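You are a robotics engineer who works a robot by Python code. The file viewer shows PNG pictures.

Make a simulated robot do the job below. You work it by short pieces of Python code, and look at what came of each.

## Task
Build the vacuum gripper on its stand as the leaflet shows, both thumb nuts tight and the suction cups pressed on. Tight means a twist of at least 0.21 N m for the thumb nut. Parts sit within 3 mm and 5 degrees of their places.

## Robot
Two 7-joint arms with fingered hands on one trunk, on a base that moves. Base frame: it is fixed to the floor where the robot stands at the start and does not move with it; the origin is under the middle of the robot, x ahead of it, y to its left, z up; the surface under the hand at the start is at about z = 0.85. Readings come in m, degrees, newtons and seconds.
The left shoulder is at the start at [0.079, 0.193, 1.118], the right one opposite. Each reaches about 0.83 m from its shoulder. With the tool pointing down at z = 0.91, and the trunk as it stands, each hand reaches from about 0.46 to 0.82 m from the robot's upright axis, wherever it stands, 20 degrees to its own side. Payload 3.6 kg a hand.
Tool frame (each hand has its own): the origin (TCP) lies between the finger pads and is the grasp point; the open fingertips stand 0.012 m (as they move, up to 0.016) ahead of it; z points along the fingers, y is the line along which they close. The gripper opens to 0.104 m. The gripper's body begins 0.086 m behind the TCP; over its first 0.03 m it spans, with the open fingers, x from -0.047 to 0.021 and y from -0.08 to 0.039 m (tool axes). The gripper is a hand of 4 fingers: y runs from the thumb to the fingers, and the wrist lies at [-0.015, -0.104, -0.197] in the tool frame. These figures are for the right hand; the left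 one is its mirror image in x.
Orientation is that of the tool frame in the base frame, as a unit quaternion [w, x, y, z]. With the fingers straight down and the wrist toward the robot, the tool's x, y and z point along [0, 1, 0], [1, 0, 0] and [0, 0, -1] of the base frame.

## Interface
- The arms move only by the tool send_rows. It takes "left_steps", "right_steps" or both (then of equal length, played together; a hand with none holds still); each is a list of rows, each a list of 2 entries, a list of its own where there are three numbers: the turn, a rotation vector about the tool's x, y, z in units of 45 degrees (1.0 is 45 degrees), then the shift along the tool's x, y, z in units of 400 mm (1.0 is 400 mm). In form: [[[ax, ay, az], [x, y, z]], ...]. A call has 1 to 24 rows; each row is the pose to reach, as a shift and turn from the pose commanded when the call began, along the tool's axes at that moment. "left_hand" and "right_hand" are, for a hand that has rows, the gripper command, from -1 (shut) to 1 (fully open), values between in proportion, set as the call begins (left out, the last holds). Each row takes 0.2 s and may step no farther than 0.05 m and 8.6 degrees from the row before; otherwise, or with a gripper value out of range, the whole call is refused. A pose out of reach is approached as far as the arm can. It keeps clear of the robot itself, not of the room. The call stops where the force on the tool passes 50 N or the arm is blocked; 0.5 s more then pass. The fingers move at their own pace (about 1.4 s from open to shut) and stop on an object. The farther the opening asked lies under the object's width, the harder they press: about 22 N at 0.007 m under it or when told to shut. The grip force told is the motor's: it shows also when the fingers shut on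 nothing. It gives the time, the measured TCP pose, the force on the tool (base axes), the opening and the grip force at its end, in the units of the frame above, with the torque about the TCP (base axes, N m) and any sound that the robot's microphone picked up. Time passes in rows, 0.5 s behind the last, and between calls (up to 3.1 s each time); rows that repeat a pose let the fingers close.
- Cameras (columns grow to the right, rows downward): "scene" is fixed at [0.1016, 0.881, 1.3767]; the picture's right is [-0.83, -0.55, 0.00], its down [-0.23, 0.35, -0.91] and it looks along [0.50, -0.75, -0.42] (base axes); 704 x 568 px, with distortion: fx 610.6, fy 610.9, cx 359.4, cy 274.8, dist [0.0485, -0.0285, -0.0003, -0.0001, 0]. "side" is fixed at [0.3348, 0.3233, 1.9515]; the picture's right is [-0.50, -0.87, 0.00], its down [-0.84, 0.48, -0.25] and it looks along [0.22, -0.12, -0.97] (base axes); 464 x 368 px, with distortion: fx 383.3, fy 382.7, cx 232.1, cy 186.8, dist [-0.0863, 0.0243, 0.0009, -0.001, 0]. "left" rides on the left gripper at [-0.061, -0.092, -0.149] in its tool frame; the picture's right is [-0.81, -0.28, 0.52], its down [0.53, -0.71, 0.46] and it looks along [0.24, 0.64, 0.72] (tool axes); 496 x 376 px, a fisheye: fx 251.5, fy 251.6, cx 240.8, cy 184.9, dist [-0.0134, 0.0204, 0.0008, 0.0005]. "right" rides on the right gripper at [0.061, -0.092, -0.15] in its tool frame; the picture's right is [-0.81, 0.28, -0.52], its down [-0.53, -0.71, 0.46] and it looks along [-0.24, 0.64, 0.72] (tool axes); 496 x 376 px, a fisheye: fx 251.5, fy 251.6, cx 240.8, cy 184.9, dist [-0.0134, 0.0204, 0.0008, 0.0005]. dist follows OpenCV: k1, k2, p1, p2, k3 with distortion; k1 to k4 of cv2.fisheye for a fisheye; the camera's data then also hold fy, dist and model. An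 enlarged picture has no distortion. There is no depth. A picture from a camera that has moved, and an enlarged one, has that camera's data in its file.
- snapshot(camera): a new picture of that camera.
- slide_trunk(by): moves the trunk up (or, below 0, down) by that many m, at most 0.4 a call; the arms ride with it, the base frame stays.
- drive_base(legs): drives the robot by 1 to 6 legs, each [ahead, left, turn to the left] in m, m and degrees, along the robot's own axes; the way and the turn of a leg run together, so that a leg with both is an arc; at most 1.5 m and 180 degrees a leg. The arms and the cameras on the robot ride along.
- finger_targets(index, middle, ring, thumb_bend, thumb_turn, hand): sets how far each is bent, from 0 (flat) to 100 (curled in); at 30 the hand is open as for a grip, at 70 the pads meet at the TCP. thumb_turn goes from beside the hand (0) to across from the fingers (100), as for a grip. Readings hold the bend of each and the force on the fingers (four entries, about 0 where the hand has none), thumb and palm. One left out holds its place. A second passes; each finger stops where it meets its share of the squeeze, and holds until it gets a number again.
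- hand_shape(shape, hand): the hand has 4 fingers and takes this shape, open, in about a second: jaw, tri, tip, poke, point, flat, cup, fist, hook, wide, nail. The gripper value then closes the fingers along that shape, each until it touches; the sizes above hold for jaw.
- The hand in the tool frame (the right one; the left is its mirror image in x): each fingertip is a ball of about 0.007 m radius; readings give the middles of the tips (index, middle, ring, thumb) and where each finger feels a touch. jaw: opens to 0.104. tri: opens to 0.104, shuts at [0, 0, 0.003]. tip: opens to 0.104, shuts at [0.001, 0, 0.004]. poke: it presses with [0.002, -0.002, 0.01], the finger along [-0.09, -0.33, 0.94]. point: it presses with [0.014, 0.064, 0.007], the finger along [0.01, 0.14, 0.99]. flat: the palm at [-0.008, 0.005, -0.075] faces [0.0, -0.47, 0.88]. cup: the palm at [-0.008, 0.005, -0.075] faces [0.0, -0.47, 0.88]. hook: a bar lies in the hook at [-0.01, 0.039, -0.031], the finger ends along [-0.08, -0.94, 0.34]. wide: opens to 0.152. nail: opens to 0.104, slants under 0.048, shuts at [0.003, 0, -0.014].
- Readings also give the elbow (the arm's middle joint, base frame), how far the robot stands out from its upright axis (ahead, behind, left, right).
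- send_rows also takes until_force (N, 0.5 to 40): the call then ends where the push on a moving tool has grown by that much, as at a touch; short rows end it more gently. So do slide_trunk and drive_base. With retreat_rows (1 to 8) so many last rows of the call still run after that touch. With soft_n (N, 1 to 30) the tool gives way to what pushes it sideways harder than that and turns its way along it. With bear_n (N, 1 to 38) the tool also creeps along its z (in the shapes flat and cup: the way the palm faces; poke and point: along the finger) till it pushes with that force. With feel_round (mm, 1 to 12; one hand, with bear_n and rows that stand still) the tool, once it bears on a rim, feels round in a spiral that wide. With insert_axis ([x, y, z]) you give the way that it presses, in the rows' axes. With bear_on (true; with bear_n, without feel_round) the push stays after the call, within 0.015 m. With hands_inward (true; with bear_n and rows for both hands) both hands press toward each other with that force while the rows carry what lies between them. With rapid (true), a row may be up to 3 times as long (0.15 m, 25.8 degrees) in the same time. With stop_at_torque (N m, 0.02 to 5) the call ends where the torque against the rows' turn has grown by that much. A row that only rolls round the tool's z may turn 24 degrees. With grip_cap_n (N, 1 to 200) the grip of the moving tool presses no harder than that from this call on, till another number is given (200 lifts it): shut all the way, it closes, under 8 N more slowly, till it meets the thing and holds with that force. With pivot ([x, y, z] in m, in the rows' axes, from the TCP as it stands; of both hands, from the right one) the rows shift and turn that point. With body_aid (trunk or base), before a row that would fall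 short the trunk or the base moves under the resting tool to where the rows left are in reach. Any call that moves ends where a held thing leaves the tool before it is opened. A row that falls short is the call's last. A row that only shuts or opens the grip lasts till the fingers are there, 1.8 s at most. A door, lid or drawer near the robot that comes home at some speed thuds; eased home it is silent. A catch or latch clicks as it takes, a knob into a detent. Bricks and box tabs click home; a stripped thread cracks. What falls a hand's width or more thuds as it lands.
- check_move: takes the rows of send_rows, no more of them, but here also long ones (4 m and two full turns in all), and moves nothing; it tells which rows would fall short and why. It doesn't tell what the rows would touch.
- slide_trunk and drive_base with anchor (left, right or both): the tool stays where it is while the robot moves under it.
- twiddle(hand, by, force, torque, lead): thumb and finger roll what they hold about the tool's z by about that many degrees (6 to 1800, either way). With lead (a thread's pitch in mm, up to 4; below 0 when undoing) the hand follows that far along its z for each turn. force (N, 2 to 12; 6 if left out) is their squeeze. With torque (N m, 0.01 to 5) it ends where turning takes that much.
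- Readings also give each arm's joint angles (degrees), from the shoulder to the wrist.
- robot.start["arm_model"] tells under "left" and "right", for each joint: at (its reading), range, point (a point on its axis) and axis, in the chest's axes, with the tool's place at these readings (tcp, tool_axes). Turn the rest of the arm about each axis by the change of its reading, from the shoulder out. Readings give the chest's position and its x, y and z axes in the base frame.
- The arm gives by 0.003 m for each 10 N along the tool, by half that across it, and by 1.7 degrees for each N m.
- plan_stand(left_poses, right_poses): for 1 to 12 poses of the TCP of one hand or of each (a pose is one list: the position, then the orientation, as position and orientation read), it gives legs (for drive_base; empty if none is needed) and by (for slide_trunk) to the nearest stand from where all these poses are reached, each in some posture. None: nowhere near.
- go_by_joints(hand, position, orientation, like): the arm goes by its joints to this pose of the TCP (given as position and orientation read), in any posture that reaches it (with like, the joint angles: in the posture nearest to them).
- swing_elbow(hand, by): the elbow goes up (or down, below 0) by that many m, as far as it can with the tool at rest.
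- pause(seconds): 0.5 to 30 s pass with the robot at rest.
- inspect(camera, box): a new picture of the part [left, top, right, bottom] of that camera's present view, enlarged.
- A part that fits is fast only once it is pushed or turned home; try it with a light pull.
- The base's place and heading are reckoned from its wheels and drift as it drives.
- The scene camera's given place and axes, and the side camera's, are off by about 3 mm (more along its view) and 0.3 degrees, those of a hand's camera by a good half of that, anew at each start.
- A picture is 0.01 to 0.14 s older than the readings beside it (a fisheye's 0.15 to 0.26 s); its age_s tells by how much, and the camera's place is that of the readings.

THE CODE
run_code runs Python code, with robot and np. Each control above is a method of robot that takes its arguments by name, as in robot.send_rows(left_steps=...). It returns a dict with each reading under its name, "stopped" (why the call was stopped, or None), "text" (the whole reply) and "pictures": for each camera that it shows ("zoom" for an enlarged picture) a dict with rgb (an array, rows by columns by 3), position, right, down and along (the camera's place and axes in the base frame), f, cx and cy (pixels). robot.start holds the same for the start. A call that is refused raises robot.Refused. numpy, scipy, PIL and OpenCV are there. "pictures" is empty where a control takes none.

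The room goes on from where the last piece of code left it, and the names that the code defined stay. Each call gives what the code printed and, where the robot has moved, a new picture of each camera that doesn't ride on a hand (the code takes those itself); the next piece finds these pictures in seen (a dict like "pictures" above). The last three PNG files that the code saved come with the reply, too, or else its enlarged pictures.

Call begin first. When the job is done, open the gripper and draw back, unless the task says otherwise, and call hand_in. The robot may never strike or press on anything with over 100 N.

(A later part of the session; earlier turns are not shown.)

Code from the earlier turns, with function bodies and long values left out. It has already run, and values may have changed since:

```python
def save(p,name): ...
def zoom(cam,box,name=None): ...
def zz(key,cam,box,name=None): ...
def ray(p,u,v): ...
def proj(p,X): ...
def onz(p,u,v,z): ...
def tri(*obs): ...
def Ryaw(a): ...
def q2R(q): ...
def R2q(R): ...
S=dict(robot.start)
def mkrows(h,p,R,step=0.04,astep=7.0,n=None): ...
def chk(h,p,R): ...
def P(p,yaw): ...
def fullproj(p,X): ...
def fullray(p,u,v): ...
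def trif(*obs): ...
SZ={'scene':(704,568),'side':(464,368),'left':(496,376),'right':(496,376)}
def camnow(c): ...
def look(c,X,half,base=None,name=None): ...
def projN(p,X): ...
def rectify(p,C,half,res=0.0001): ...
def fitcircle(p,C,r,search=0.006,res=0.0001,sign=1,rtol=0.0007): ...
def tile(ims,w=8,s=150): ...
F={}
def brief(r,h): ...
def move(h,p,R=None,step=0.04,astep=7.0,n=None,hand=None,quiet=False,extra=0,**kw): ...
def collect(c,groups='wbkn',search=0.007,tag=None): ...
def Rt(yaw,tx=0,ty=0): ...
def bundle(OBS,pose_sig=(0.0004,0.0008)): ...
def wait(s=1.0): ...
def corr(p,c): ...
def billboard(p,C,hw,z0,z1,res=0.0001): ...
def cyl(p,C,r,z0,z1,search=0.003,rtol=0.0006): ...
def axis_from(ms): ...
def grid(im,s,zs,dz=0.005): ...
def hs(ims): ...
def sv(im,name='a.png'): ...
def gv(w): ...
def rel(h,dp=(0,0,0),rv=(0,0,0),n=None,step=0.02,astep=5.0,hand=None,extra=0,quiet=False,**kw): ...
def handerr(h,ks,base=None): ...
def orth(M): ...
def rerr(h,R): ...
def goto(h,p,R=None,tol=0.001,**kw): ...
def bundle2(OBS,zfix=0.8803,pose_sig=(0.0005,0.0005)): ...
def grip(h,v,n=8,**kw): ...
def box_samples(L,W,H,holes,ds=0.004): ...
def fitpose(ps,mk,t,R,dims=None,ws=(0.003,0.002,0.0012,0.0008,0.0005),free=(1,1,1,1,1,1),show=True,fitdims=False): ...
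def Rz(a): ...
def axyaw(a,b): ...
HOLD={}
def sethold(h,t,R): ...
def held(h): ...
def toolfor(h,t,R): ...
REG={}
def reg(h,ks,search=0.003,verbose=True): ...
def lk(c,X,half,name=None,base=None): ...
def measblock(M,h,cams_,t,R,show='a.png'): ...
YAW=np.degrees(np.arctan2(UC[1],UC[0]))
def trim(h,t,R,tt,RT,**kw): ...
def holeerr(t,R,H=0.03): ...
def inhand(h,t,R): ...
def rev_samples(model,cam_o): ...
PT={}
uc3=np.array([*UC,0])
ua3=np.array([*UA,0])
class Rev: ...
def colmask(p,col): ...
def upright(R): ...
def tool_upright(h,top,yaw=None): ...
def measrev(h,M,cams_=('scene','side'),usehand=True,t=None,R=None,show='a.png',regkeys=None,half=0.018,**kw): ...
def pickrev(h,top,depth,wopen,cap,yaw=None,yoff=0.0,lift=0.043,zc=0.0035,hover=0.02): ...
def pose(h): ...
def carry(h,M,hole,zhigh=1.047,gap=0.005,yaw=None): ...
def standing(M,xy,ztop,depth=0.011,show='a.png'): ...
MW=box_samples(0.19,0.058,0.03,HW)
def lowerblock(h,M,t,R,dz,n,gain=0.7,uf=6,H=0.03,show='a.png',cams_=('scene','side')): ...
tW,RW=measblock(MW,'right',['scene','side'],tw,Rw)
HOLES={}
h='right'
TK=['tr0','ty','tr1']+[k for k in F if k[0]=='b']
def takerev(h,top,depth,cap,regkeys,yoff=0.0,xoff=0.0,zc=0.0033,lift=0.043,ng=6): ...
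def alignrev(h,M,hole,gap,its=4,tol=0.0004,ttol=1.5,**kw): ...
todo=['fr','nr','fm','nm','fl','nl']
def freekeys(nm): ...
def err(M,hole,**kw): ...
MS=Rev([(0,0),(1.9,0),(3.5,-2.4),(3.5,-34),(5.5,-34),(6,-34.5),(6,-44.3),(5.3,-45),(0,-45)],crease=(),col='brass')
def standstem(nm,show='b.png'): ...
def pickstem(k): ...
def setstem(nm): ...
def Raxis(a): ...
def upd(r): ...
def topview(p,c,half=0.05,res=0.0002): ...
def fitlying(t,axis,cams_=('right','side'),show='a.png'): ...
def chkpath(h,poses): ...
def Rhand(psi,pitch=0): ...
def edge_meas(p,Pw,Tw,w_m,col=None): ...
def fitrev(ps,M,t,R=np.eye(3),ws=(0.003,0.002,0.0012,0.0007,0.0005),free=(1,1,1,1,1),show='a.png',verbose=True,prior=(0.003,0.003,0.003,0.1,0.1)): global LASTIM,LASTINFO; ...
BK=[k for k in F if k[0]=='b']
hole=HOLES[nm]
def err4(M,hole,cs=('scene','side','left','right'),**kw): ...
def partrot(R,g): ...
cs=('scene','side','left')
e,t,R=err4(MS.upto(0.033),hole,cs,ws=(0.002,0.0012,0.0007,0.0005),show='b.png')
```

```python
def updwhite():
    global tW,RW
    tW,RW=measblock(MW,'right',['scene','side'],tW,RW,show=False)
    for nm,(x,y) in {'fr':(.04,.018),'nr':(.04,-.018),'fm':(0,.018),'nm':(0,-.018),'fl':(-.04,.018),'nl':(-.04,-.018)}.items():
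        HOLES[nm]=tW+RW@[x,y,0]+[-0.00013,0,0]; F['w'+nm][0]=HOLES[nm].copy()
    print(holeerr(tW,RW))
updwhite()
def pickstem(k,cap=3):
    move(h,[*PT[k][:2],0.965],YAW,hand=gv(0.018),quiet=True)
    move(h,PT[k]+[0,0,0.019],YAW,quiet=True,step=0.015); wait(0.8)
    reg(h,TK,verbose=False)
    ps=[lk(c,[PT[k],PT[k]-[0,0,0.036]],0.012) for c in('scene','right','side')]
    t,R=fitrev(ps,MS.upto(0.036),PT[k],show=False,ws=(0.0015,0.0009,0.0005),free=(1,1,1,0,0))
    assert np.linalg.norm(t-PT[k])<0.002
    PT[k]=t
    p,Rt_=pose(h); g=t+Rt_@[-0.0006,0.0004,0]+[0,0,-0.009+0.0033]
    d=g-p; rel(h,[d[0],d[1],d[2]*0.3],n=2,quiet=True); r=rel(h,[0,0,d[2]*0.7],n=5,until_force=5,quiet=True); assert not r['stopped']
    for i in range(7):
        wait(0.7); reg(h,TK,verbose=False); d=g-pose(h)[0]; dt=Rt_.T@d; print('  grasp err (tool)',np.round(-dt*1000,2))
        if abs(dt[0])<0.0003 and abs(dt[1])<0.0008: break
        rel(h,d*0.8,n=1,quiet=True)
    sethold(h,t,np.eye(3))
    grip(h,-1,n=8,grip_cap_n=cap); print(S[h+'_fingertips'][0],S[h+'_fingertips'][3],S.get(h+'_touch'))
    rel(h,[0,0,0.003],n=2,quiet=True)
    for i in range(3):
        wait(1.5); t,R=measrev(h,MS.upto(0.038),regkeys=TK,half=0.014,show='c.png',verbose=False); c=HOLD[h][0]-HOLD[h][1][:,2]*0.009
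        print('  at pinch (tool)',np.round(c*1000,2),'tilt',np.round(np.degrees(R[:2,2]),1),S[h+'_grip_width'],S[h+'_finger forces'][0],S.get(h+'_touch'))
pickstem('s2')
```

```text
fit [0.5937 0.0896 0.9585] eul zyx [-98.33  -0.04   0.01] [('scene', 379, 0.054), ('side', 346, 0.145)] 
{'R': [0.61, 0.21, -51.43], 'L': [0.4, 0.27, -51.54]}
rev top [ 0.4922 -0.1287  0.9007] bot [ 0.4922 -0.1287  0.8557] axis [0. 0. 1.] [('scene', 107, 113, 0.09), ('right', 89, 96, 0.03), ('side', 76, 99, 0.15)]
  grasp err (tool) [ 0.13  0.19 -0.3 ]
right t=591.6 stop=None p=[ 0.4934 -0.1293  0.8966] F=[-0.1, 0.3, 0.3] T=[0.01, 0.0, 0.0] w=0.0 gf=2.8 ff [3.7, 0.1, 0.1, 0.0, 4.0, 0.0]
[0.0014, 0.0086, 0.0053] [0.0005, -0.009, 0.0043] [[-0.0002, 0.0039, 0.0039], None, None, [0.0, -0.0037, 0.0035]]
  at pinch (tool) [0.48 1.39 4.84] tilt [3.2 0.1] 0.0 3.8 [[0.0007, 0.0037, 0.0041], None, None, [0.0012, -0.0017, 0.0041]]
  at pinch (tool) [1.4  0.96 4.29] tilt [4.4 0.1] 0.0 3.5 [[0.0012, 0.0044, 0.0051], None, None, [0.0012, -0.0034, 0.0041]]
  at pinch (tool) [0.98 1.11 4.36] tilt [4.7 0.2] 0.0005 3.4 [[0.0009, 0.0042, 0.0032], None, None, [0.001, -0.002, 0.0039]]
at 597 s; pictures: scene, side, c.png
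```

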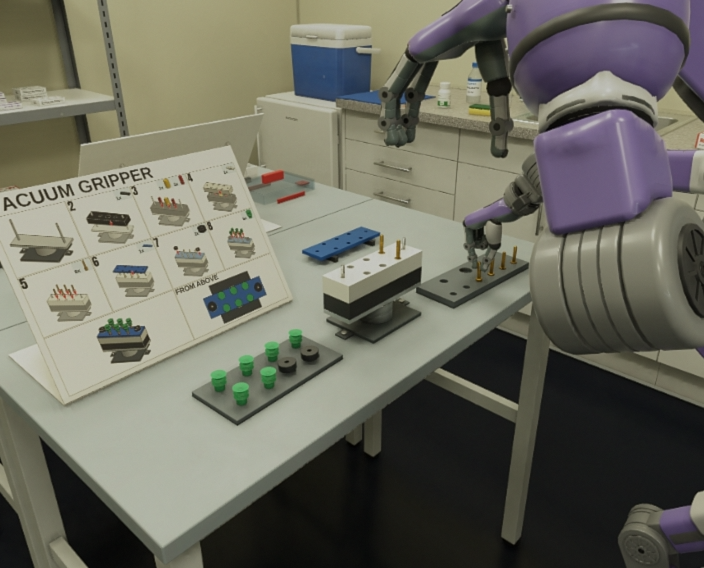

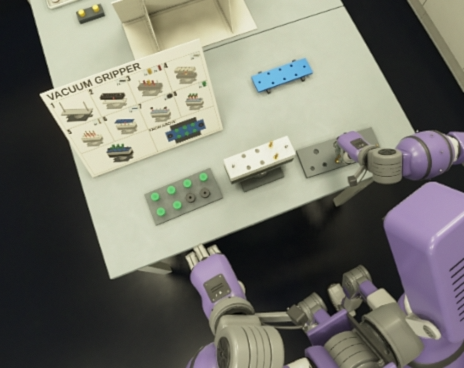

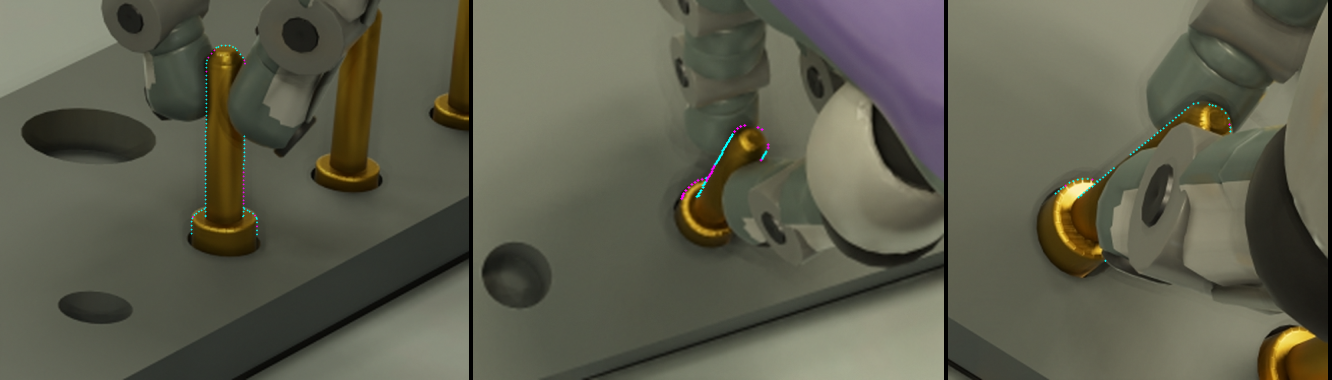

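```python
def carry(h,M,hole,zhigh=1.047,gap=0.005,yaw=None,step=0.025):
    yaw=YAW if yaw is None else yaw
    p,_=pose(h); r=rel(h,[0,0,zhigh-p[2]],step=step,quiet=True)
    if r['stopped']: return r
    pt,Rt_=tool_upright(h,np.array(hole)+[0,0,gap+M.L],yaw)
    r=move(h,[pt[0],pt[1],zhigh],Rt_,step=step,quiet=True)
    if r['stopped']: return r
    wait(0.5); print('   touch',S.get(h+'_touch'))
    r=move(h,pt+[0,0,0.003],Rt_,step=0.015,quiet=True,until_force=6); wait(0.8)
    return r
def liftstem():
    r=rel(h,[0,0,0.011],n=6,until_force=6,quiet=True); assert not r['stopped']
    r=rel(h,[0,0,0.02],n=3,quiet=True); assert not r['stopped']; wait(0.8)
    t,R=measrev(h,MS,regkeys=TK,half=0.014,show='c.png',verbose=False); c=HOLD[h][0]-HOLD[h][1][:,2]*0.009
    print('  lifted: at pinch (tool)',np.round(c*1000,2),'tilt',np.round(np.degrees(R[:2,2]),1),S[h+'_finger forces'][0],S.get(h+'_touch'),LASTINFO)
    assert t[2]>0.93 and LASTINFO[0][1]>60
def setstem(nm):
    hole=HOLES[nm]; kw=dict(regkeys=freekeys(nm),cams_=('scene',),half=0.014)
    r=carry(h,MS,hole,zhigh=1.048,gap=0.001); assert not r['stopped']
    return insertstem(nm)
def insertstem(nm):
    hole=HOLES[nm]; kw=dict(regkeys=freekeys(nm),cams_=('scene',),half=0.014)
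    for i in range(8):
        e,t,R=err(MS,hole,**kw); tl=np.degrees(np.hypot(*R[:2,2]))
        assert LASTINFO[0][1]>50
        if np.hypot(*e[:2])<0.00045 and e[2]<0.0028 and tl<4.5: break
        if tl>3.5: trim(h,t-R[:,2]*MS.L,R,hole+[0,0,0.003],partrot(R,0.7)@R,n=3,quiet=True); wait(1.0)
        else: rel(h,[-e[0]*0.8,-e[1]*0.8,0.0015-e[2]],n=1 if e[2]<0.004 else 2,quiet=True); wait(0.8)
    else: print('not aligned'); return False
    r=rel(h,[-e[0]*0.5,-e[1]*0.5,-0.0035-e[2]],n=5,until_force=3,quiet=True); wait(0.5)
    e,t,R=err(MS.upto(0.039),hole,**kw)
    if e[2]>-0.0022 or np.hypot(*e[:2])>0.0018: print('not in'); return False
    d=hole[:2]-t[:2]
    r=rel(h,[d[0]*0.7,d[1]*0.7,-0.011-e[2]],n=7,until_force=3,quiet=True); wait(0.5)
    e,t,R=err(MS.upto(0.033),hole,**kw)
    if e[2]>-0.008: print('not deep'); return False
    grip(h,gv(0.016),n=4); print(S.get(h+'_touch'))
    rel(h,[0,0,0.06],step=0.015,quiet=True)
    move(h,[0.50,-0.15,1.045],YAW,quiet=True); wait(0.5)
    t=standstem(nm); todo.remove(nm); return abs(t[2]-hole[2]-0.0334)<0.001
liftstem(); print(setstem('fm'))
```

```text
lifted: at pinch (tool) [1.52 0.12 3.07] tilt [ 2. -0.] 3.9 [[0.0012, 0.0038, 0.0041], None, None, [0.0008, -0.0039, 0.0041]] [('scene', 115, 137, 0.09), ('side', 85, 104, 0.09), ('right', 71, 83, 0.03)]
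   touch [[0.0007, 0.0042, 0.004], None, None, [0.0007, -0.0025, 0.0033]]
   t 608.0 bottom err [ 1.05 -0.55  2.  ] tilt [ 1.4 -0.8] tcp [ 0.6 -1.6 42.4] [(101, 130, 0.1), (82, 97, 0.05)]
   t 609.2 bottom err [0.44 0.47 2.08] tilt [ 1.  -0.4] tcp [ 0.2 -0.8 41.6] [(114, 133, 0.12), (81, 94, 0.05)]
   t 610.5 bottom err [-0.3  -0.19  1.22] tilt [ 0.8 -0.4] tcp [-0.7 -1.4 40.8] [(104, 134, 0.16), (77, 94, 0.08)]
   t 612.3 bottom err [ 0.27 -0.81 -2.26] tilt [0.4 0.3] tcp [-0.4 -1.6 37.3] [(93, 99, 0.09), (62, 68, 0.05)]
   t 614.4 bottom err [  2.72  -4.64 -11.03] tilt [-3.1  5.9] tcp [-0.4 -1.5 27.8] [(63, 66, 0.06), (38, 54, 0.1)]
right t=616.2 stop=None p=[0.6108 0.0858 0.9874] F=[0.7, 1.1, -0.4] T=[0.01, -0.02, 0.05] w=0.0191 gf=0.0 ff [0.0, 0.0, 0.0, 0.0, 0.0, 0.1]
None
fm top rel hole [-0.44 -0.35 33.54] tilt [-1.   1.2] [('scene', 80, 83, 0.08), ('side', 63, 81, 0.1)]
True
at 620 s; pictures: scene, side, c.png, a.png, b.png
```

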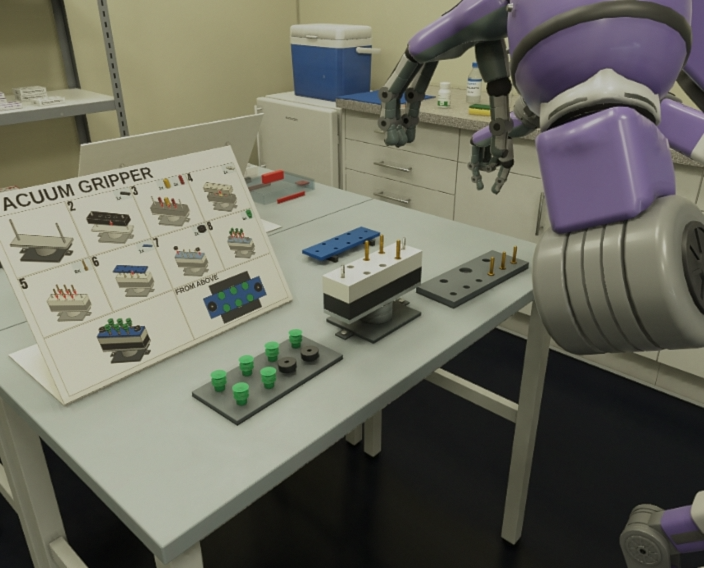

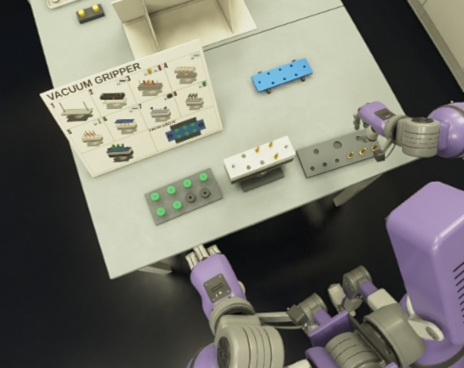

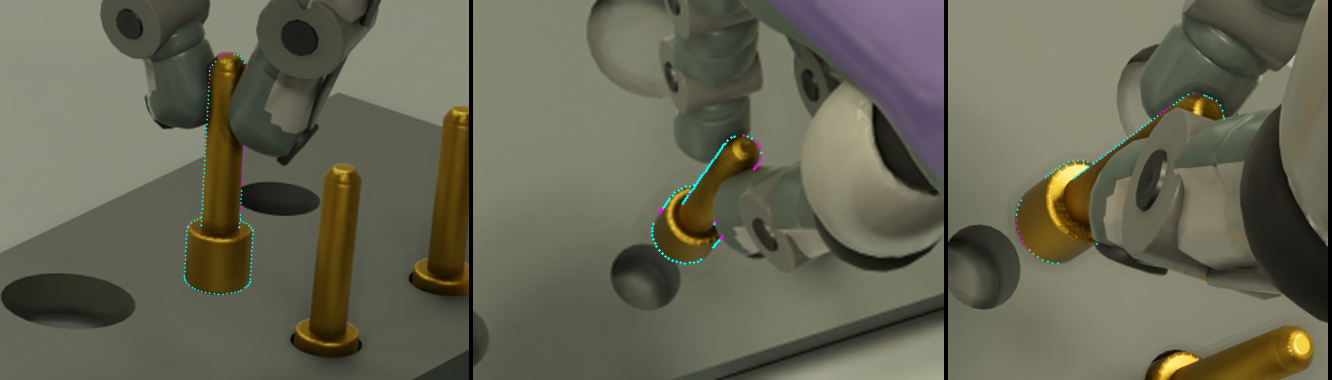

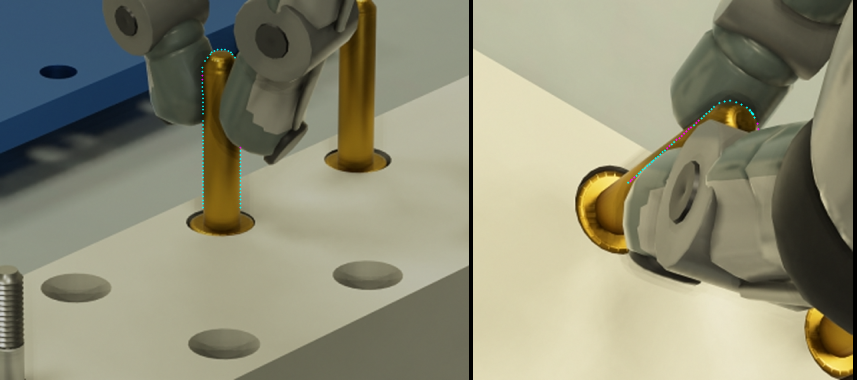

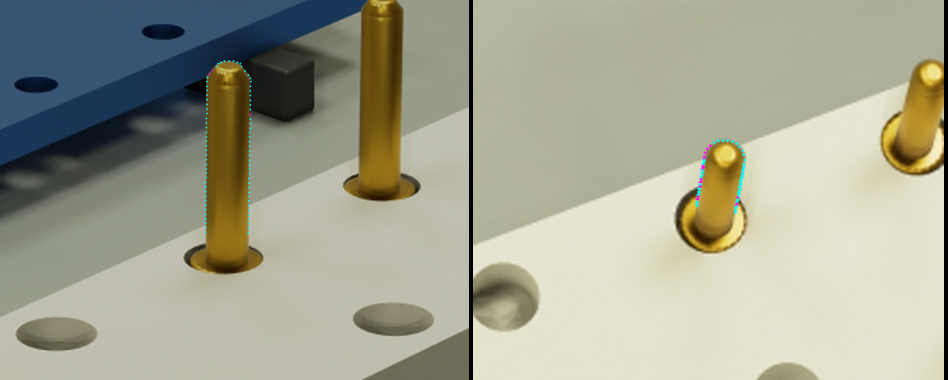

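```python
def centred():
    tc=[];tp=[]
    for i in range(3):
        wait(0.5); T=S.get(h+'_touch')
        if not T or T[0] is None or T[3] is None: return False
        tc.append((T[0][0]+T[3][0])/2); tp.append((S[h+'_fingertips'][0][0]+S[h+'_fingertips'][3][0])/2)
    gap=S[h+'_fingertips'][0][1]-S[h+'_fingertips'][3][1]
    print('  contact x',np.round(np.mean(tc)*1000,2),'tips x',np.round(np.mean(tp)*1000,2),'gap',round(gap*1000,1),'force',S[h+'_finger forces'][0])
    return abs(np.mean(tc)-0.0006)<0.0011 and S[h+'_finger forces'][0]<5
updwhite(); pickstem('s3')
if centred():
    liftstem(); print(setstem('nm'))
```

```text
fit [0.5937 0.0896 0.9585] eul zyx [-98.32  -0.04   0.02] [('scene', 370, 0.06), ('side', 329, 0.13)] 
{'R': [0.61, 0.2, -51.42], 'L': [0.39, 0.26, -51.53]}
rev top [ 0.4839 -0.1679  0.9007] bot [ 0.4839 -0.1679  0.8557] axis [0. 0. 1.] [('scene', 107, 113, 0.09), ('right', 92, 96, 0.03), ('side', 81, 102, 0.15)]
  grasp err (tool) [0.1  0.51 0.75]
right t=628.3 stop=None p=[ 0.4856 -0.1687  0.8953] F=[-1.1, -0.5, 0.0] T=[0.01, 0.01, -0.01] w=0.0034 gf=3.5 ff [3.1, 0.0, 0.0, 0.0, 3.1, 0.1]
[0.0007, 0.0084, 0.0045] [-0.0001, -0.0099, 0.0031] [[0.0002, 0.0032, 0.0038], None, None, [0.0019, -0.0045, 0.0026]]
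  at pinch (tool) [ 0.74 -0.33  2.52] tilt [ 2.5 -0.5] 0.0033 3.1 [[0.0009, 0.0027, 0.0051], None, None, [0.0013, -0.0043, 0.0037]]
  at pinch (tool) [ 0.91 -0.28  2.74] tilt [ 2.  -0.4] 0.0023 3.1 [[0.0018, 0.0027, 0.0047], None, None, [0.001, -0.0025, 0.0026]]
  at pinch (tool) [ 0.91 -0.28  2.74] tilt [ 2.  -0.4] 0.0023 3.2 [[0.0007, 0.0027, 0.0036], None, None, [0.0006, -0.0029, 0.0022]]
  contact x 1.03 tips x 0.2 gap 18.9 force 3.1
  lifted: at pinch (tool) [0.66 0.16 3.58] tilt [ 1.8 -0.2] 3.1 [[0.0013, 0.0033, 0.0038], None, None, [0.0005, -0.0027, 0.0029]] [('scene', 116, 138, 0.12), ('side', 90, 111, 0.1), ('right', 79, 87, 0.03)]
   touch [[0.0007, 0.0043, 0.0048], None, None, [0.0009, -0.0036, 0.0033]]
   t 646.0 bottom err [0.88 1.02 4.43] tilt [-0.1 -0.4] tcp [ 0.5  0.  43.3] [(121, 135, 0.1), (74, 89, 0.03)]
   t 647.4 bottom err [ 0.42 -0.17  1.07] tilt [ 0.4 -1.1] tcp [-0.2 -1.1 40.9] [(103, 133, 0.12), (79, 92, 0.08)]
   t 648.5 bottom err [0.3  0.01 1.22] tilt [ 0.4 -1.1] tcp [-0.2 -1.  40.8] [(109, 133, 0.12), (80, 93, 0.08)]
   t 650.3 bottom err [ 0.25 -0.93 -3.04] tilt [-0.  -0.2] tcp [-0.4 -1.5 36.5] [(64, 98, 0.13), (64, 66, 0.04)]
   t 652.7 bottom err [  1.82  -3.34 -11.07] tilt [-2.6  4.2] tcp [-1.3 -0.5 28. ] [(60, 67, 0.1), (38, 54, 0.1)]
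right t=654.5 stop=None p=[0.5742 0.092  0.9862] F=[-0.6, 0.1, 0.6] T=[0.01, -0.04, -0.02] w=0.0162 gf=0.0 ff [0.1, 0.0, 0.0, 0.0, 0.1, 0.0]
None
nm top rel hole [-0.58  0.3  33.38] tilt [-1.6  2.2] [('scene', 81, 83, 0.09), ('side', 56, 80, 0.14)]
True
at 658 s; pictures: scene, side, c.png, a.png, b.png
```

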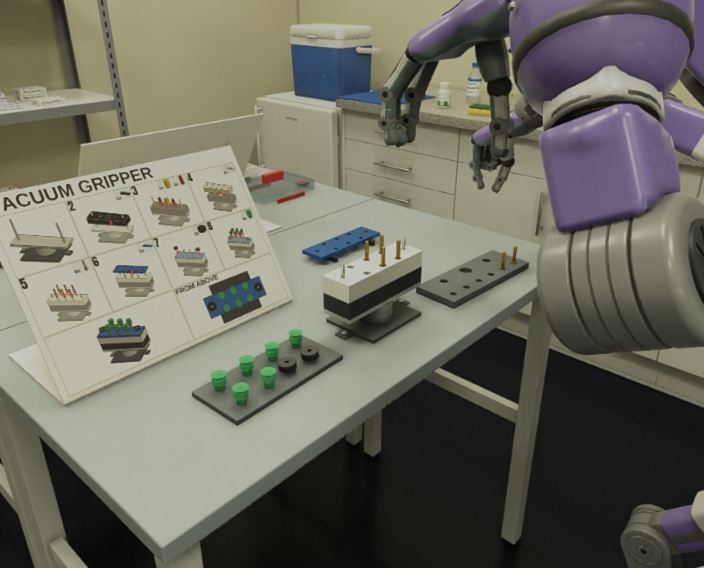

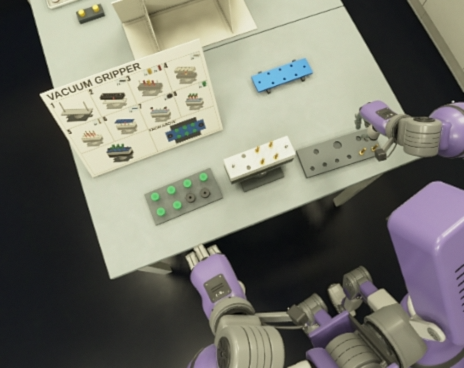

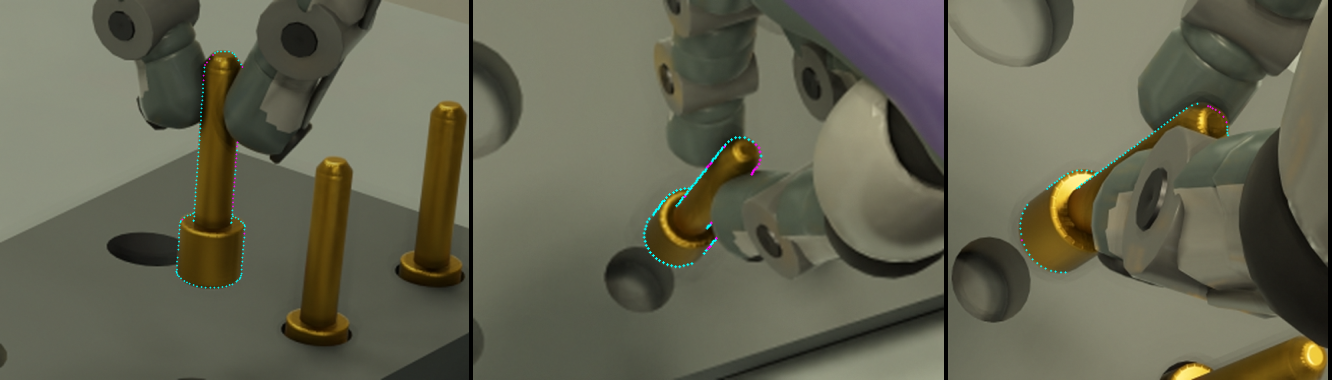

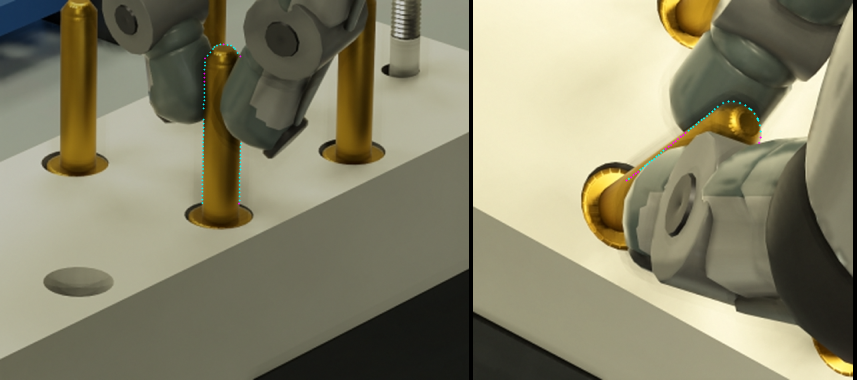

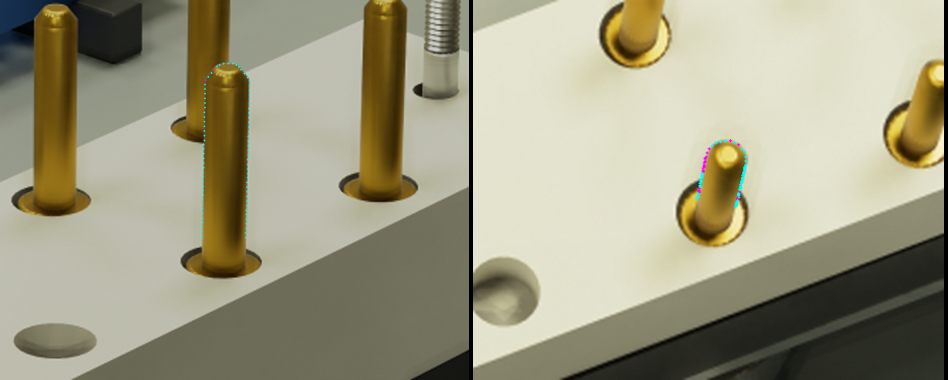

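```python
NREG={}
_reg=reg
def reg(h,ks,search=0.003,verbose=True):
    base=camnow(h); W,H=SZ[h]; A=np.eye(3)/0.0008**2; b=np.zeros(3); rows=[]
    for g in sorted({k[0] for k in ks}):
        kk=[k for k in ks if k[0]==g and (F[k][0]-base['position'])@base['along']>0.05 and 10<fullproj(base,F[k][0])[0]<W-10 and 10<fullproj(base,F[k][0])[1]<H-10]
        if not kk: continue
        p=corr(look(h,[F[k][0] for k in kk],0.02,base),h)
        for k in kk:
            o=fitcircle(p,F[k][0],F[k][1],search=search,sign=F[k][2])
            if o and o['q']>0.85 and abs(o['r']-F[k][1])<0.0005:
                d=o['X']-p['position']; d/=np.linalg.norm(d); M=np.eye(3)-np.outer(d,d); rows.append((k,M,F[k][0]-p['position']))
    for k,M,v in rows: A+=M/0.00015**2; b+=M@v/0.00015**2
    e=np.linalg.solve(A,b); REG[h]=(S['t'],e); NREG[h]=len(rows)
    if verbose: print('reg',h,np.round(e*1000,2),len(rows),'res',[round(float(np.linalg.norm(M@(v-e)))*1000,2) for k,M,v in rows])
    return e
def err(M,hole,regkeys=None,cams_=('scene',),half=0.014,**kw):
    reg(h,regkeys,verbose=False); cs=['scene']
    if NREG[h]>=2: cs.append(h)
    if NREG[h]<4:
        reg('left',BK+TK[:3]+['w'+k for k in todo],verbose=False); cs+=['left']
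    t,R=held(h); ps=[lk(c,[t,t-R[:,2]*M.L],half) for c in cs]
    t,R=fitrev(ps,M,t,R,verbose=False,**kw); sethold(h,t,R); e=t-R[:,2]*M.L-hole
    print('   t',S['t'],'bottom err',np.round(e*1000,2),'tilt',np.round(np.degrees(R[:2,2]),1),NREG[h],LASTINFO); return e,t,R
updwhite(); pickstem('s4')
if centred():
    liftstem(); print(setstem('fl'))
```

```text
fit [0.5937 0.0896 0.9585] eul zyx [-98.33  -0.05   0.03] [('scene', 360, 0.063), ('side', 316, 0.13)] 
{'R': [0.6, 0.18, -51.41], 'L': [0.41, 0.24, -51.54]}
rev top [ 0.4756 -0.2069  0.9008] bot [ 0.4756 -0.2069  0.8558] axis [0. 0. 1.] [('scene', 101, 113, 0.1), ('right', 84, 93, 0.03), ('side', 83, 110, 0.15)]
  grasp err (tool) [ 0.46 -0.17  0.43]
  grasp err (tool) [-0.41  0.95  1.12]
  grasp err (tool) [ 0.39  0.11 -0.21]
  grasp err (tool) [-0.61 -0.67 -0.32]
  grasp err (tool) [ 1.07 -0.21  0.57]
  grasp err (tool) [-0.56 -0.45 -0.14]
  grasp err (tool) [ 0.32 -0.02 -0.48]
right t=673.5 stop=None p=[ 0.4766 -0.2078  0.8946] F=[-0.7, 0.8, -0.3] T=[0.0, -0.04, -0.01] w=0.0049 gf=3.1 ff [2.6, 0.0, 0.0, 0.1, 2.6, 0.0]
[0.0008, 0.0066, 0.0034] [-0.0004, -0.0104, 0.0034] [[0.0008, 0.0019, 0.0038], None, None, [0.0009, -0.0045, 0.0029]]
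  at pinch (tool) [ 1.21 -1.81  0.87] tilt [-0.2 -0.7] 0.0049 2.6 [[0.0016, 0.0016, 0.0042], None, None, [0.0004, -0.0054, 0.0022]]
  at pinch (tool) [ 1.33 -1.75  0.94] tilt [-0.2 -0.4] 0.0049 2.6 [[0.0013, 0.0025, 0.0036], None, None, [0.0013, -0.0052, 0.0022]]
  at pinch (tool) [ 1.34 -1.76  0.94] tilt [-0.1 -0.5] 0.0049 2.6 [[0.001, 0.0022, 0.0037], None, None, [0.0017, -0.0055, 0.0027]]
  contact x 0.85 tips x 0.2 gap 17.0 force 2.6
  lifted: at pinch (tool) [ 1.12 -1.38  1.6 ] tilt [ 0.4 -0.2] 2.6 [[0.001, 0.0019, 0.0042], None, None, [0.0014, -0.0053, 0.0026]] [('scene', 110, 138, 0.1), ('side', 92, 116, 0.14), ('right', 84, 87, 0.03)]
   touch [[0.0006, 0.0023, 0.0043], None, None, [0.0007, -0.0046, 0.0025]]
   t 692.1 bottom err [0.34 0.65 3.56] tilt [ 1.2 -0.6] 1 [('scene', 115, 134, 0.13), ('left', 35, 71, 0.23)]
   t 693.5 bottom err [ 0.82 -0.09  1.1 ] tilt [ 1.1 -0.4] 1 [('scene', 102, 131, 0.12), ('left', 30, 70, 0.21)]
   t 694.7 bottom err [-0.34 -0.11  1.28] tilt [0.5 0.5] 1 [('scene', 120, 132, 0.11), ('left', 34, 69, 0.21)]
   t 696.6 bottom err [-0.13 -0.02 -3.43] tilt [0.3 0.4] 1 [('scene', 90, 97, 0.09), ('left', 20, 32, 0.12)]
   t 698.8 bottom err [ -4.03   5.43 -10.71] tilt [ 5.1 -5.2] 1 [('scene', 58, 69, 0.09), ('left', 7, 13, 0.18)]
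right t=700.6 stop=None p=[0.6182 0.1251 0.9848] F=[0.0, 0.4, -0.2] T=[0.0, -0.01, 0.0] w=0.016 gf=0.1 ff [0.0, 0.1, 0.0, 0.0, 0.0, 0.1]
None
fl top rel hole [ 0.08  0.21 32.11] tilt [-0.1 -0.1] [('scene', 72, 81, 0.09), ('side', 73, 77, 0.07)]
False
at 705 s; pictures: scene, side, c.png, a.png, b.png
```

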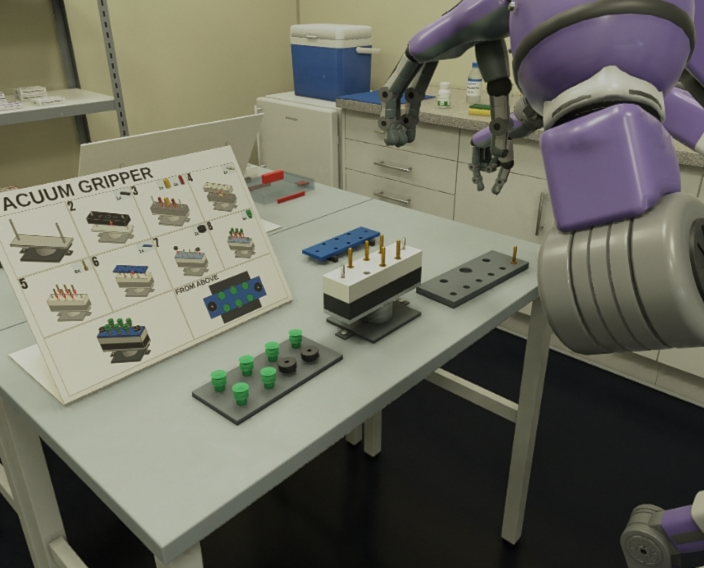

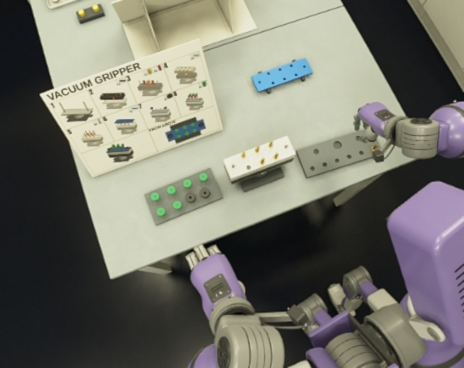

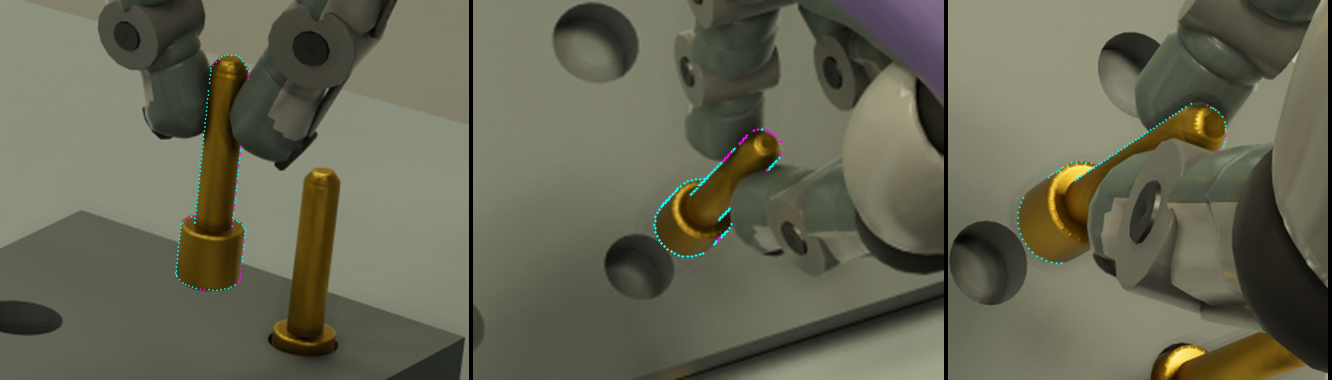

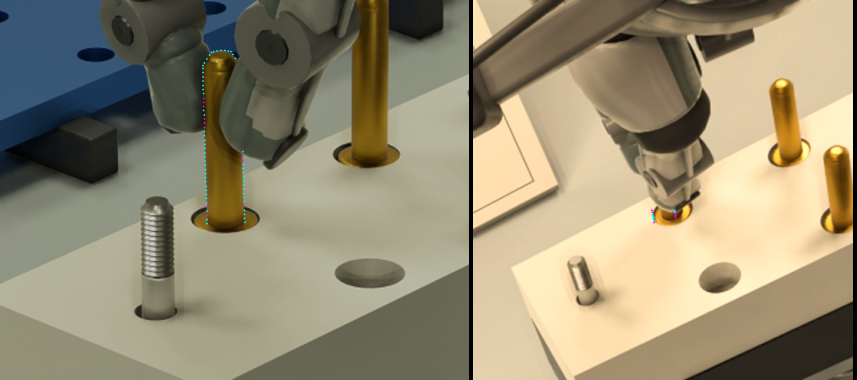

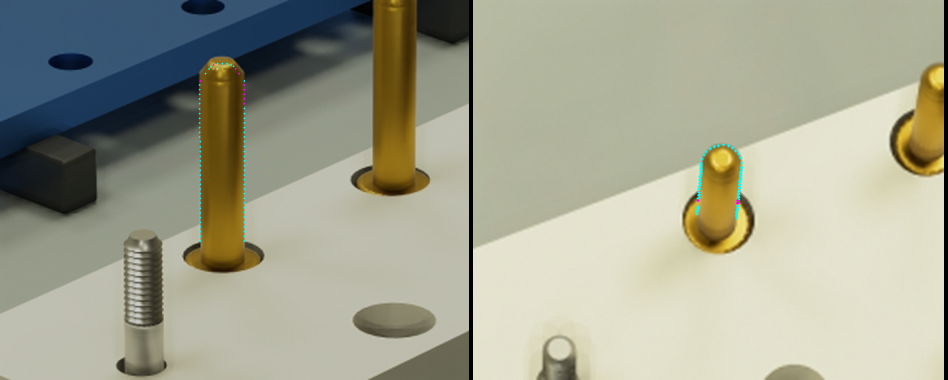

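```python
updwhite(); pickstem('s5')
if centred():
    liftstem(); print(setstem('nl'))
```

```text
fit [0.5937 0.0896 0.9585] eul zyx [-98.34  -0.05   0.03] [('scene', 363, 0.066), ('side', 317, 0.13)] 
{'R': [0.59, 0.18, -51.41], 'L': [0.41, 0.23, -51.54]}
rev top [ 0.4674 -0.2461  0.9008] bot [ 0.4674 -0.2461  0.8558] axis [0. 0. 1.] [('scene', 106, 113, 0.07), ('right', 110, 119, 0.08), ('side', 54, 103, 0.19)]
  grasp err (tool) [ 1.3  -0.09  0.66]
  grasp err (tool) [ 0.46 -1.07  0.25]
  grasp err (tool) [ 0.08  0.47 -0.94]
right t=715.3 stop=None p=[ 0.4686 -0.2463  0.8962] F=[-0.6, 0.9, 0.0] T=[0.0, -0.02, 0.0] w=0.0038 gf=3.2 ff [2.7, 0.0, 0.1, 0.1, 2.7, 0.0]
[0.0011, 0.0075, 0.0037] [0.0007, -0.0105, 0.0025] [[0.0013, 0.0021, 0.0043], None, None, [0.0014, -0.0054, 0.0029]]
  at pinch (tool) [ 1.12 -1.58  3.17] tilt [-0.3  0.6] 0.004 2.7 [[0.0017, 0.0017, 0.0045], None, None, [0.0004, -0.005, 0.003]]
  at pinch (tool) [ 0.48 -1.31  3.5 ] tilt [ 0.  -1.2] 0.0038 2.6 [[0.001, 0.0019, 0.0045], None, None, [0.0007, -0.0043, 0.0034]]
  at pinch (tool) [ 0.78 -1.47  3.4 ] tilt [-0.1 -0.3] 0.0038 2.6 [[0.0009, 0.0019, 0.0042], None, None, [0.0014, -0.0051, 0.0032]]
  contact x 1.05 tips x 0.9 gap 18.0 force 2.7
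  lifted: at pinch (tool) [ 0.88 -0.66  3.97] tilt [1.3 0.2] 2.6 [[0.0015, 0.0031, 0.0037], None, None, [0.0007, -0.0039, 0.0024]] [('scene', 120, 138, 0.1), ('side', 102, 125, 0.14), ('right', 77, 90, 0.03)]
   touch [[0.0014, 0.0034, 0.0045], None, None, [0.001, -0.0038, 0.0028]]
   t 733.8 bottom err [-0.96 -0.08  3.44] tilt [ 2.9 -0.6] 0 [('scene', 118, 135, 0.09), ('left', 29, 63, 0.24)]
   t 735.2 bottom err [-0.98  0.1   1.12] tilt [ 2.9 -0.6] 0 [('scene', 119, 134, 0.08), ('left', 20, 65, 0.23)]
   t 736.5 bottom err [0.06 0.98 0.65] tilt [ 3.2 -0.9] 0 [('scene', 102, 125, 0.08), ('left', 37, 76, 0.2)]
   t 737.8 bottom err [-0.56  0.08  1.64] tilt [ 4.9 -3.3] 0 [('scene', 95, 122, 0.07), ('left', 35, 76, 0.22)]
   t 739.7 bottom err [-1.12 -0.45  4.45] tilt [-0.8  7.6] 0 [('scene', 115, 136, 0.1), ('left', 32, 61, 0.18)]
   t 741.7 bottom err [2.14 0.07 3.02] tilt [-1.3 -1.3] 0 [('scene', 110, 136, 0.09), ('left', 28, 61, 0.21)]
   t 743.0 bottom err [ 0.89 -0.65  1.28] tilt [-2.4  0.6] 0 [('scene', 104, 137, 0.1), ('left', 33, 65, 0.2)]
   t 744.5 bottom err [-2.81  0.82  1.64] tilt [ 5.9 -6. ] 0 [('scene', 107, 131, 0.09), ('left', 37, 76, 0.2)]
not aligned
False
at 746 s; pictures: scene, side, c.png, a.png
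```

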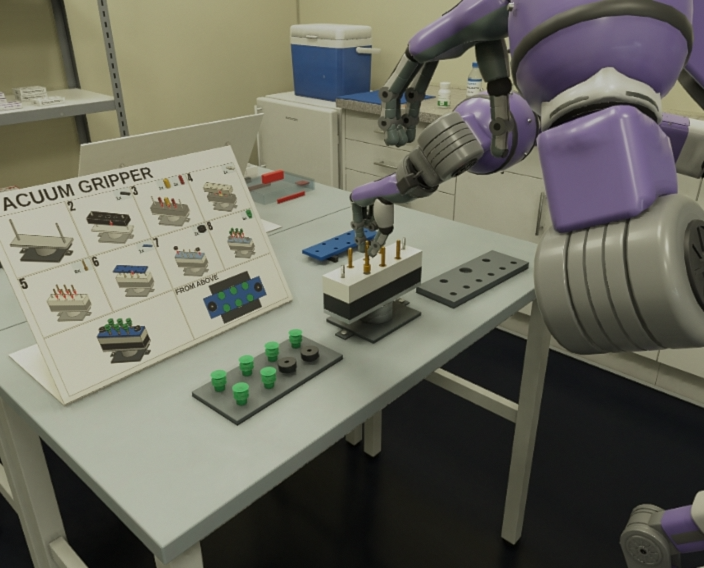

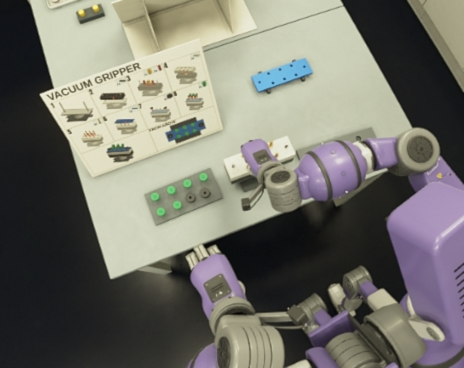

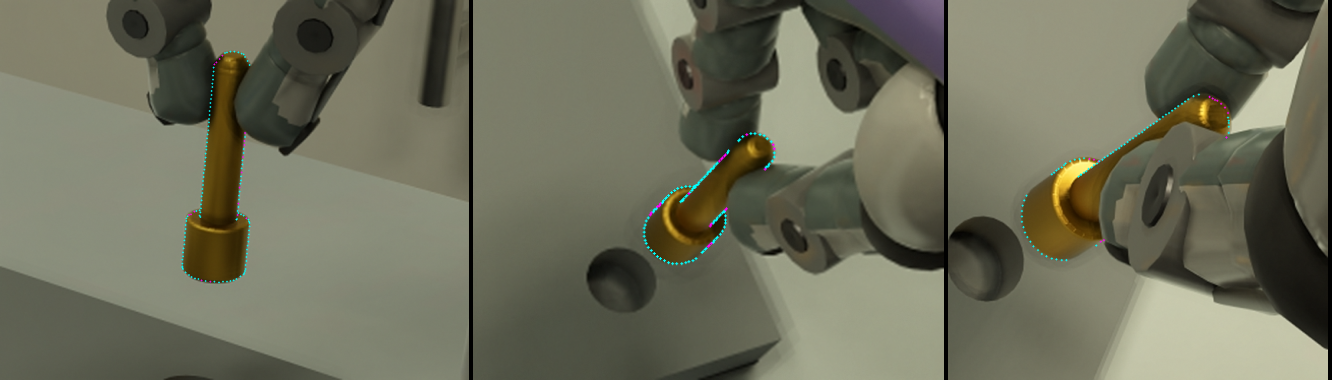

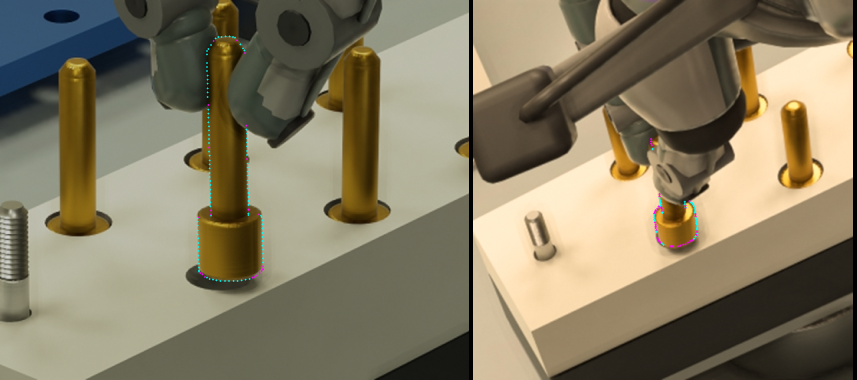

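```python
import io,contextlib
def regblock(h,M,t,R,center,half=0.05,show=False,verbose=True):
    REG.pop(h,None); p=lk(h,[center],half)
    with contextlib.redirect_stdout(io.StringIO()) as f: t2,_=fitpose([p],M,t,R,free=(1,1,1,0,0,0),ws=(0.0025,0.0015,0.0008,0.0004),show=show)
    REG[h]=(S['t'],t-t2)
    if verbose: print('regblock',np.round((t-t2)*1000,2),f.getvalue().split(']')[2:])
def err(M,hole,regkeys=None,cams_=('scene',),half=0.014,**kw):
    regblock(h,MW,tW,RW,hole+ua3*0.015,0.045,verbose=False)
    t,R=held(h); ps=[lk(c,[t,t-R[:,2]*M.L],half) for c in('scene',h)]
    t,R=fitrev(ps,M,t,R,verbose=False,**kw); sethold(h,t,R); e=t-R[:,2]*M.L-hole
    print('   t',S['t'],'bottom err',np.round(e*1000,2),'tilt',np.round(np.degrees(R[:2,2]),1),LASTINFO); return e,t,R
nm='nl'; hole=HOLES[nm]
regblock(h,MW,tW,RW,hole+ua3*0.015,0.045,show='b.png')
e,t,R=err(MS,hole); e,t,R=err(MS,hole); print(S.get('right_touch'),rerr(h,YAW))
```

```text
regblock [-0.01 -1.73  0.35] [" [('right', 157, 0.047)", ' \n']
   t 746.3 bottom err [-0.68  1.19  4.18] tilt [-0.5  0.4] [('scene', 108, 137, 0.1), ('right', 96, 110, 0.06)]
   t 746.3 bottom err [-0.76  1.24  4.2 ] tilt [-0.5  0.3] [('scene', 113, 137, 0.09), ('right', 98, 109, 0.07)]
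[[0.0013, 0.0018, 0.0048], None, None, [0.0003, -0.0045, 0.0039]] [-1.07 -8.49  0.05]
at 746 s; pictures: b.png, a.png
```

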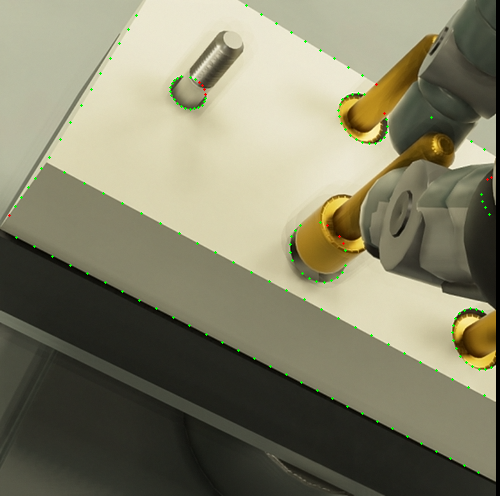

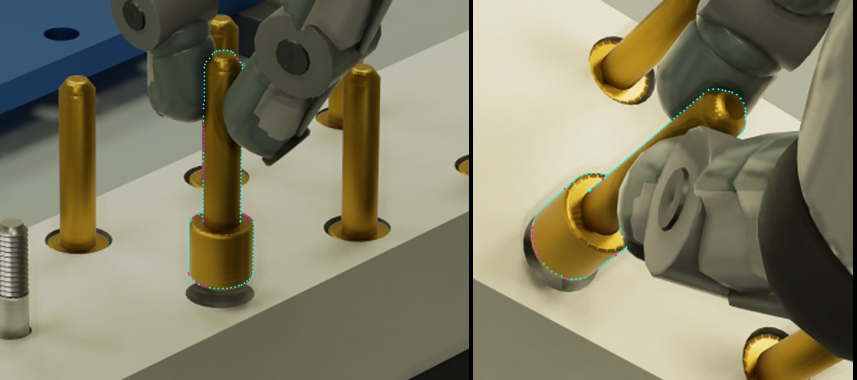

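```python
print(insertstem('nl'))
updwhite()
p=lk('scene',[tW+[0,0,0.0]],0.1,'c.png')
def stemtops():
    out={}
    for nm in HOLES:
        c=HOLES[nm]+[0,0,0.033]; o=fitcircle(lk('side',[c],0.02),c,0.0018,search=0.002,sign=-1,rtol=0.0003)
        out[nm]=o['X']; print(nm,np.round((o['X']-HOLES[nm])*1000,2),round(o['r']*1000,2),o['q'])
    return out
ST=stemtops()
```

```text
t 746.3 bottom err [-0.76  1.24  4.2 ] tilt [-0.5  0.3] [('scene', 114, 137, 0.09), ('right', 97, 108, 0.07)]
   t 747.8 bottom err [-0.94  0.14  1.2 ] tilt [-0.4  0.2] [('scene', 124, 136, 0.1), ('right', 102, 111, 0.06)]
   t 748.9 bottom err [-0.97  0.17  1.2 ] tilt [-0.5  0.2] [('scene', 126, 136, 0.09), ('right', 99, 109, 0.06)]
   t 750.2 bottom err [ 0.87 -0.92  1.2 ] tilt [-0.5  0.3] [('scene', 123, 136, 0.1), ('right', 99, 111, 0.06)]
   t 751.4 bottom err [ 0.37 -0.07  2.09] tilt [-0.5  0.2] [('scene', 114, 137, 0.09), ('right', 100, 112, 0.05)]
   t 753.4 bottom err [ 0.13 -0.51 -4.44] tilt [-1.   0.8] [('scene', 90, 102, 0.09), ('right', 74, 76, 0.05)]
   t 755.7 bottom err [ -0.25  -0.23 -10.17] tilt [-0.5  0.6] [('scene', 68, 72, 0.06), ('right', 55, 55, 0.02)]
right t=757.5 stop=None p=[0.5818 0.1315 0.9875] F=[0.7, -0.6, -0.2] T=[-0.03, 0.0, 0.0] w=0.0161 gf=0.0 ff [0.0, 0.0, 0.0, 0.0, 0.0, 0.1]
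None
nl top rel hole [ 0.5  -0.54 31.87] tilt [0.1 0. ] [('scene', 74, 80, 0.08), ('side', 58, 81, 0.05)]
False
fit [0.5937 0.0896 0.9585] eul zyx [-98.33  -0.04   0.01] [('scene', 355, 0.067), ('side', 320, 0.123)] 
{'R': [0.59, 0.18, -51.41], 'L': [0.39, 0.23, -51.53]}
fr [ 0.48  0.37 33.  ] 1.82 0.7333333333333333
nr [-0.28  0.28 33.  ] 1.8 0.6888888888888889
fm [-0.23 -0.4  33.  ] 1.81 0.7333333333333333
nm [-0.5   0.26 33.  ] 1.87 0.7888888888888889
fl [-0.12  0.52 33.  ] 1.85 0.7777777777777778
nl [ 0.1  -0.21 33.  ] 1.9 0.8444444444444444
at 761 s; pictures: scene, side, a.png, b.png, c.png
```

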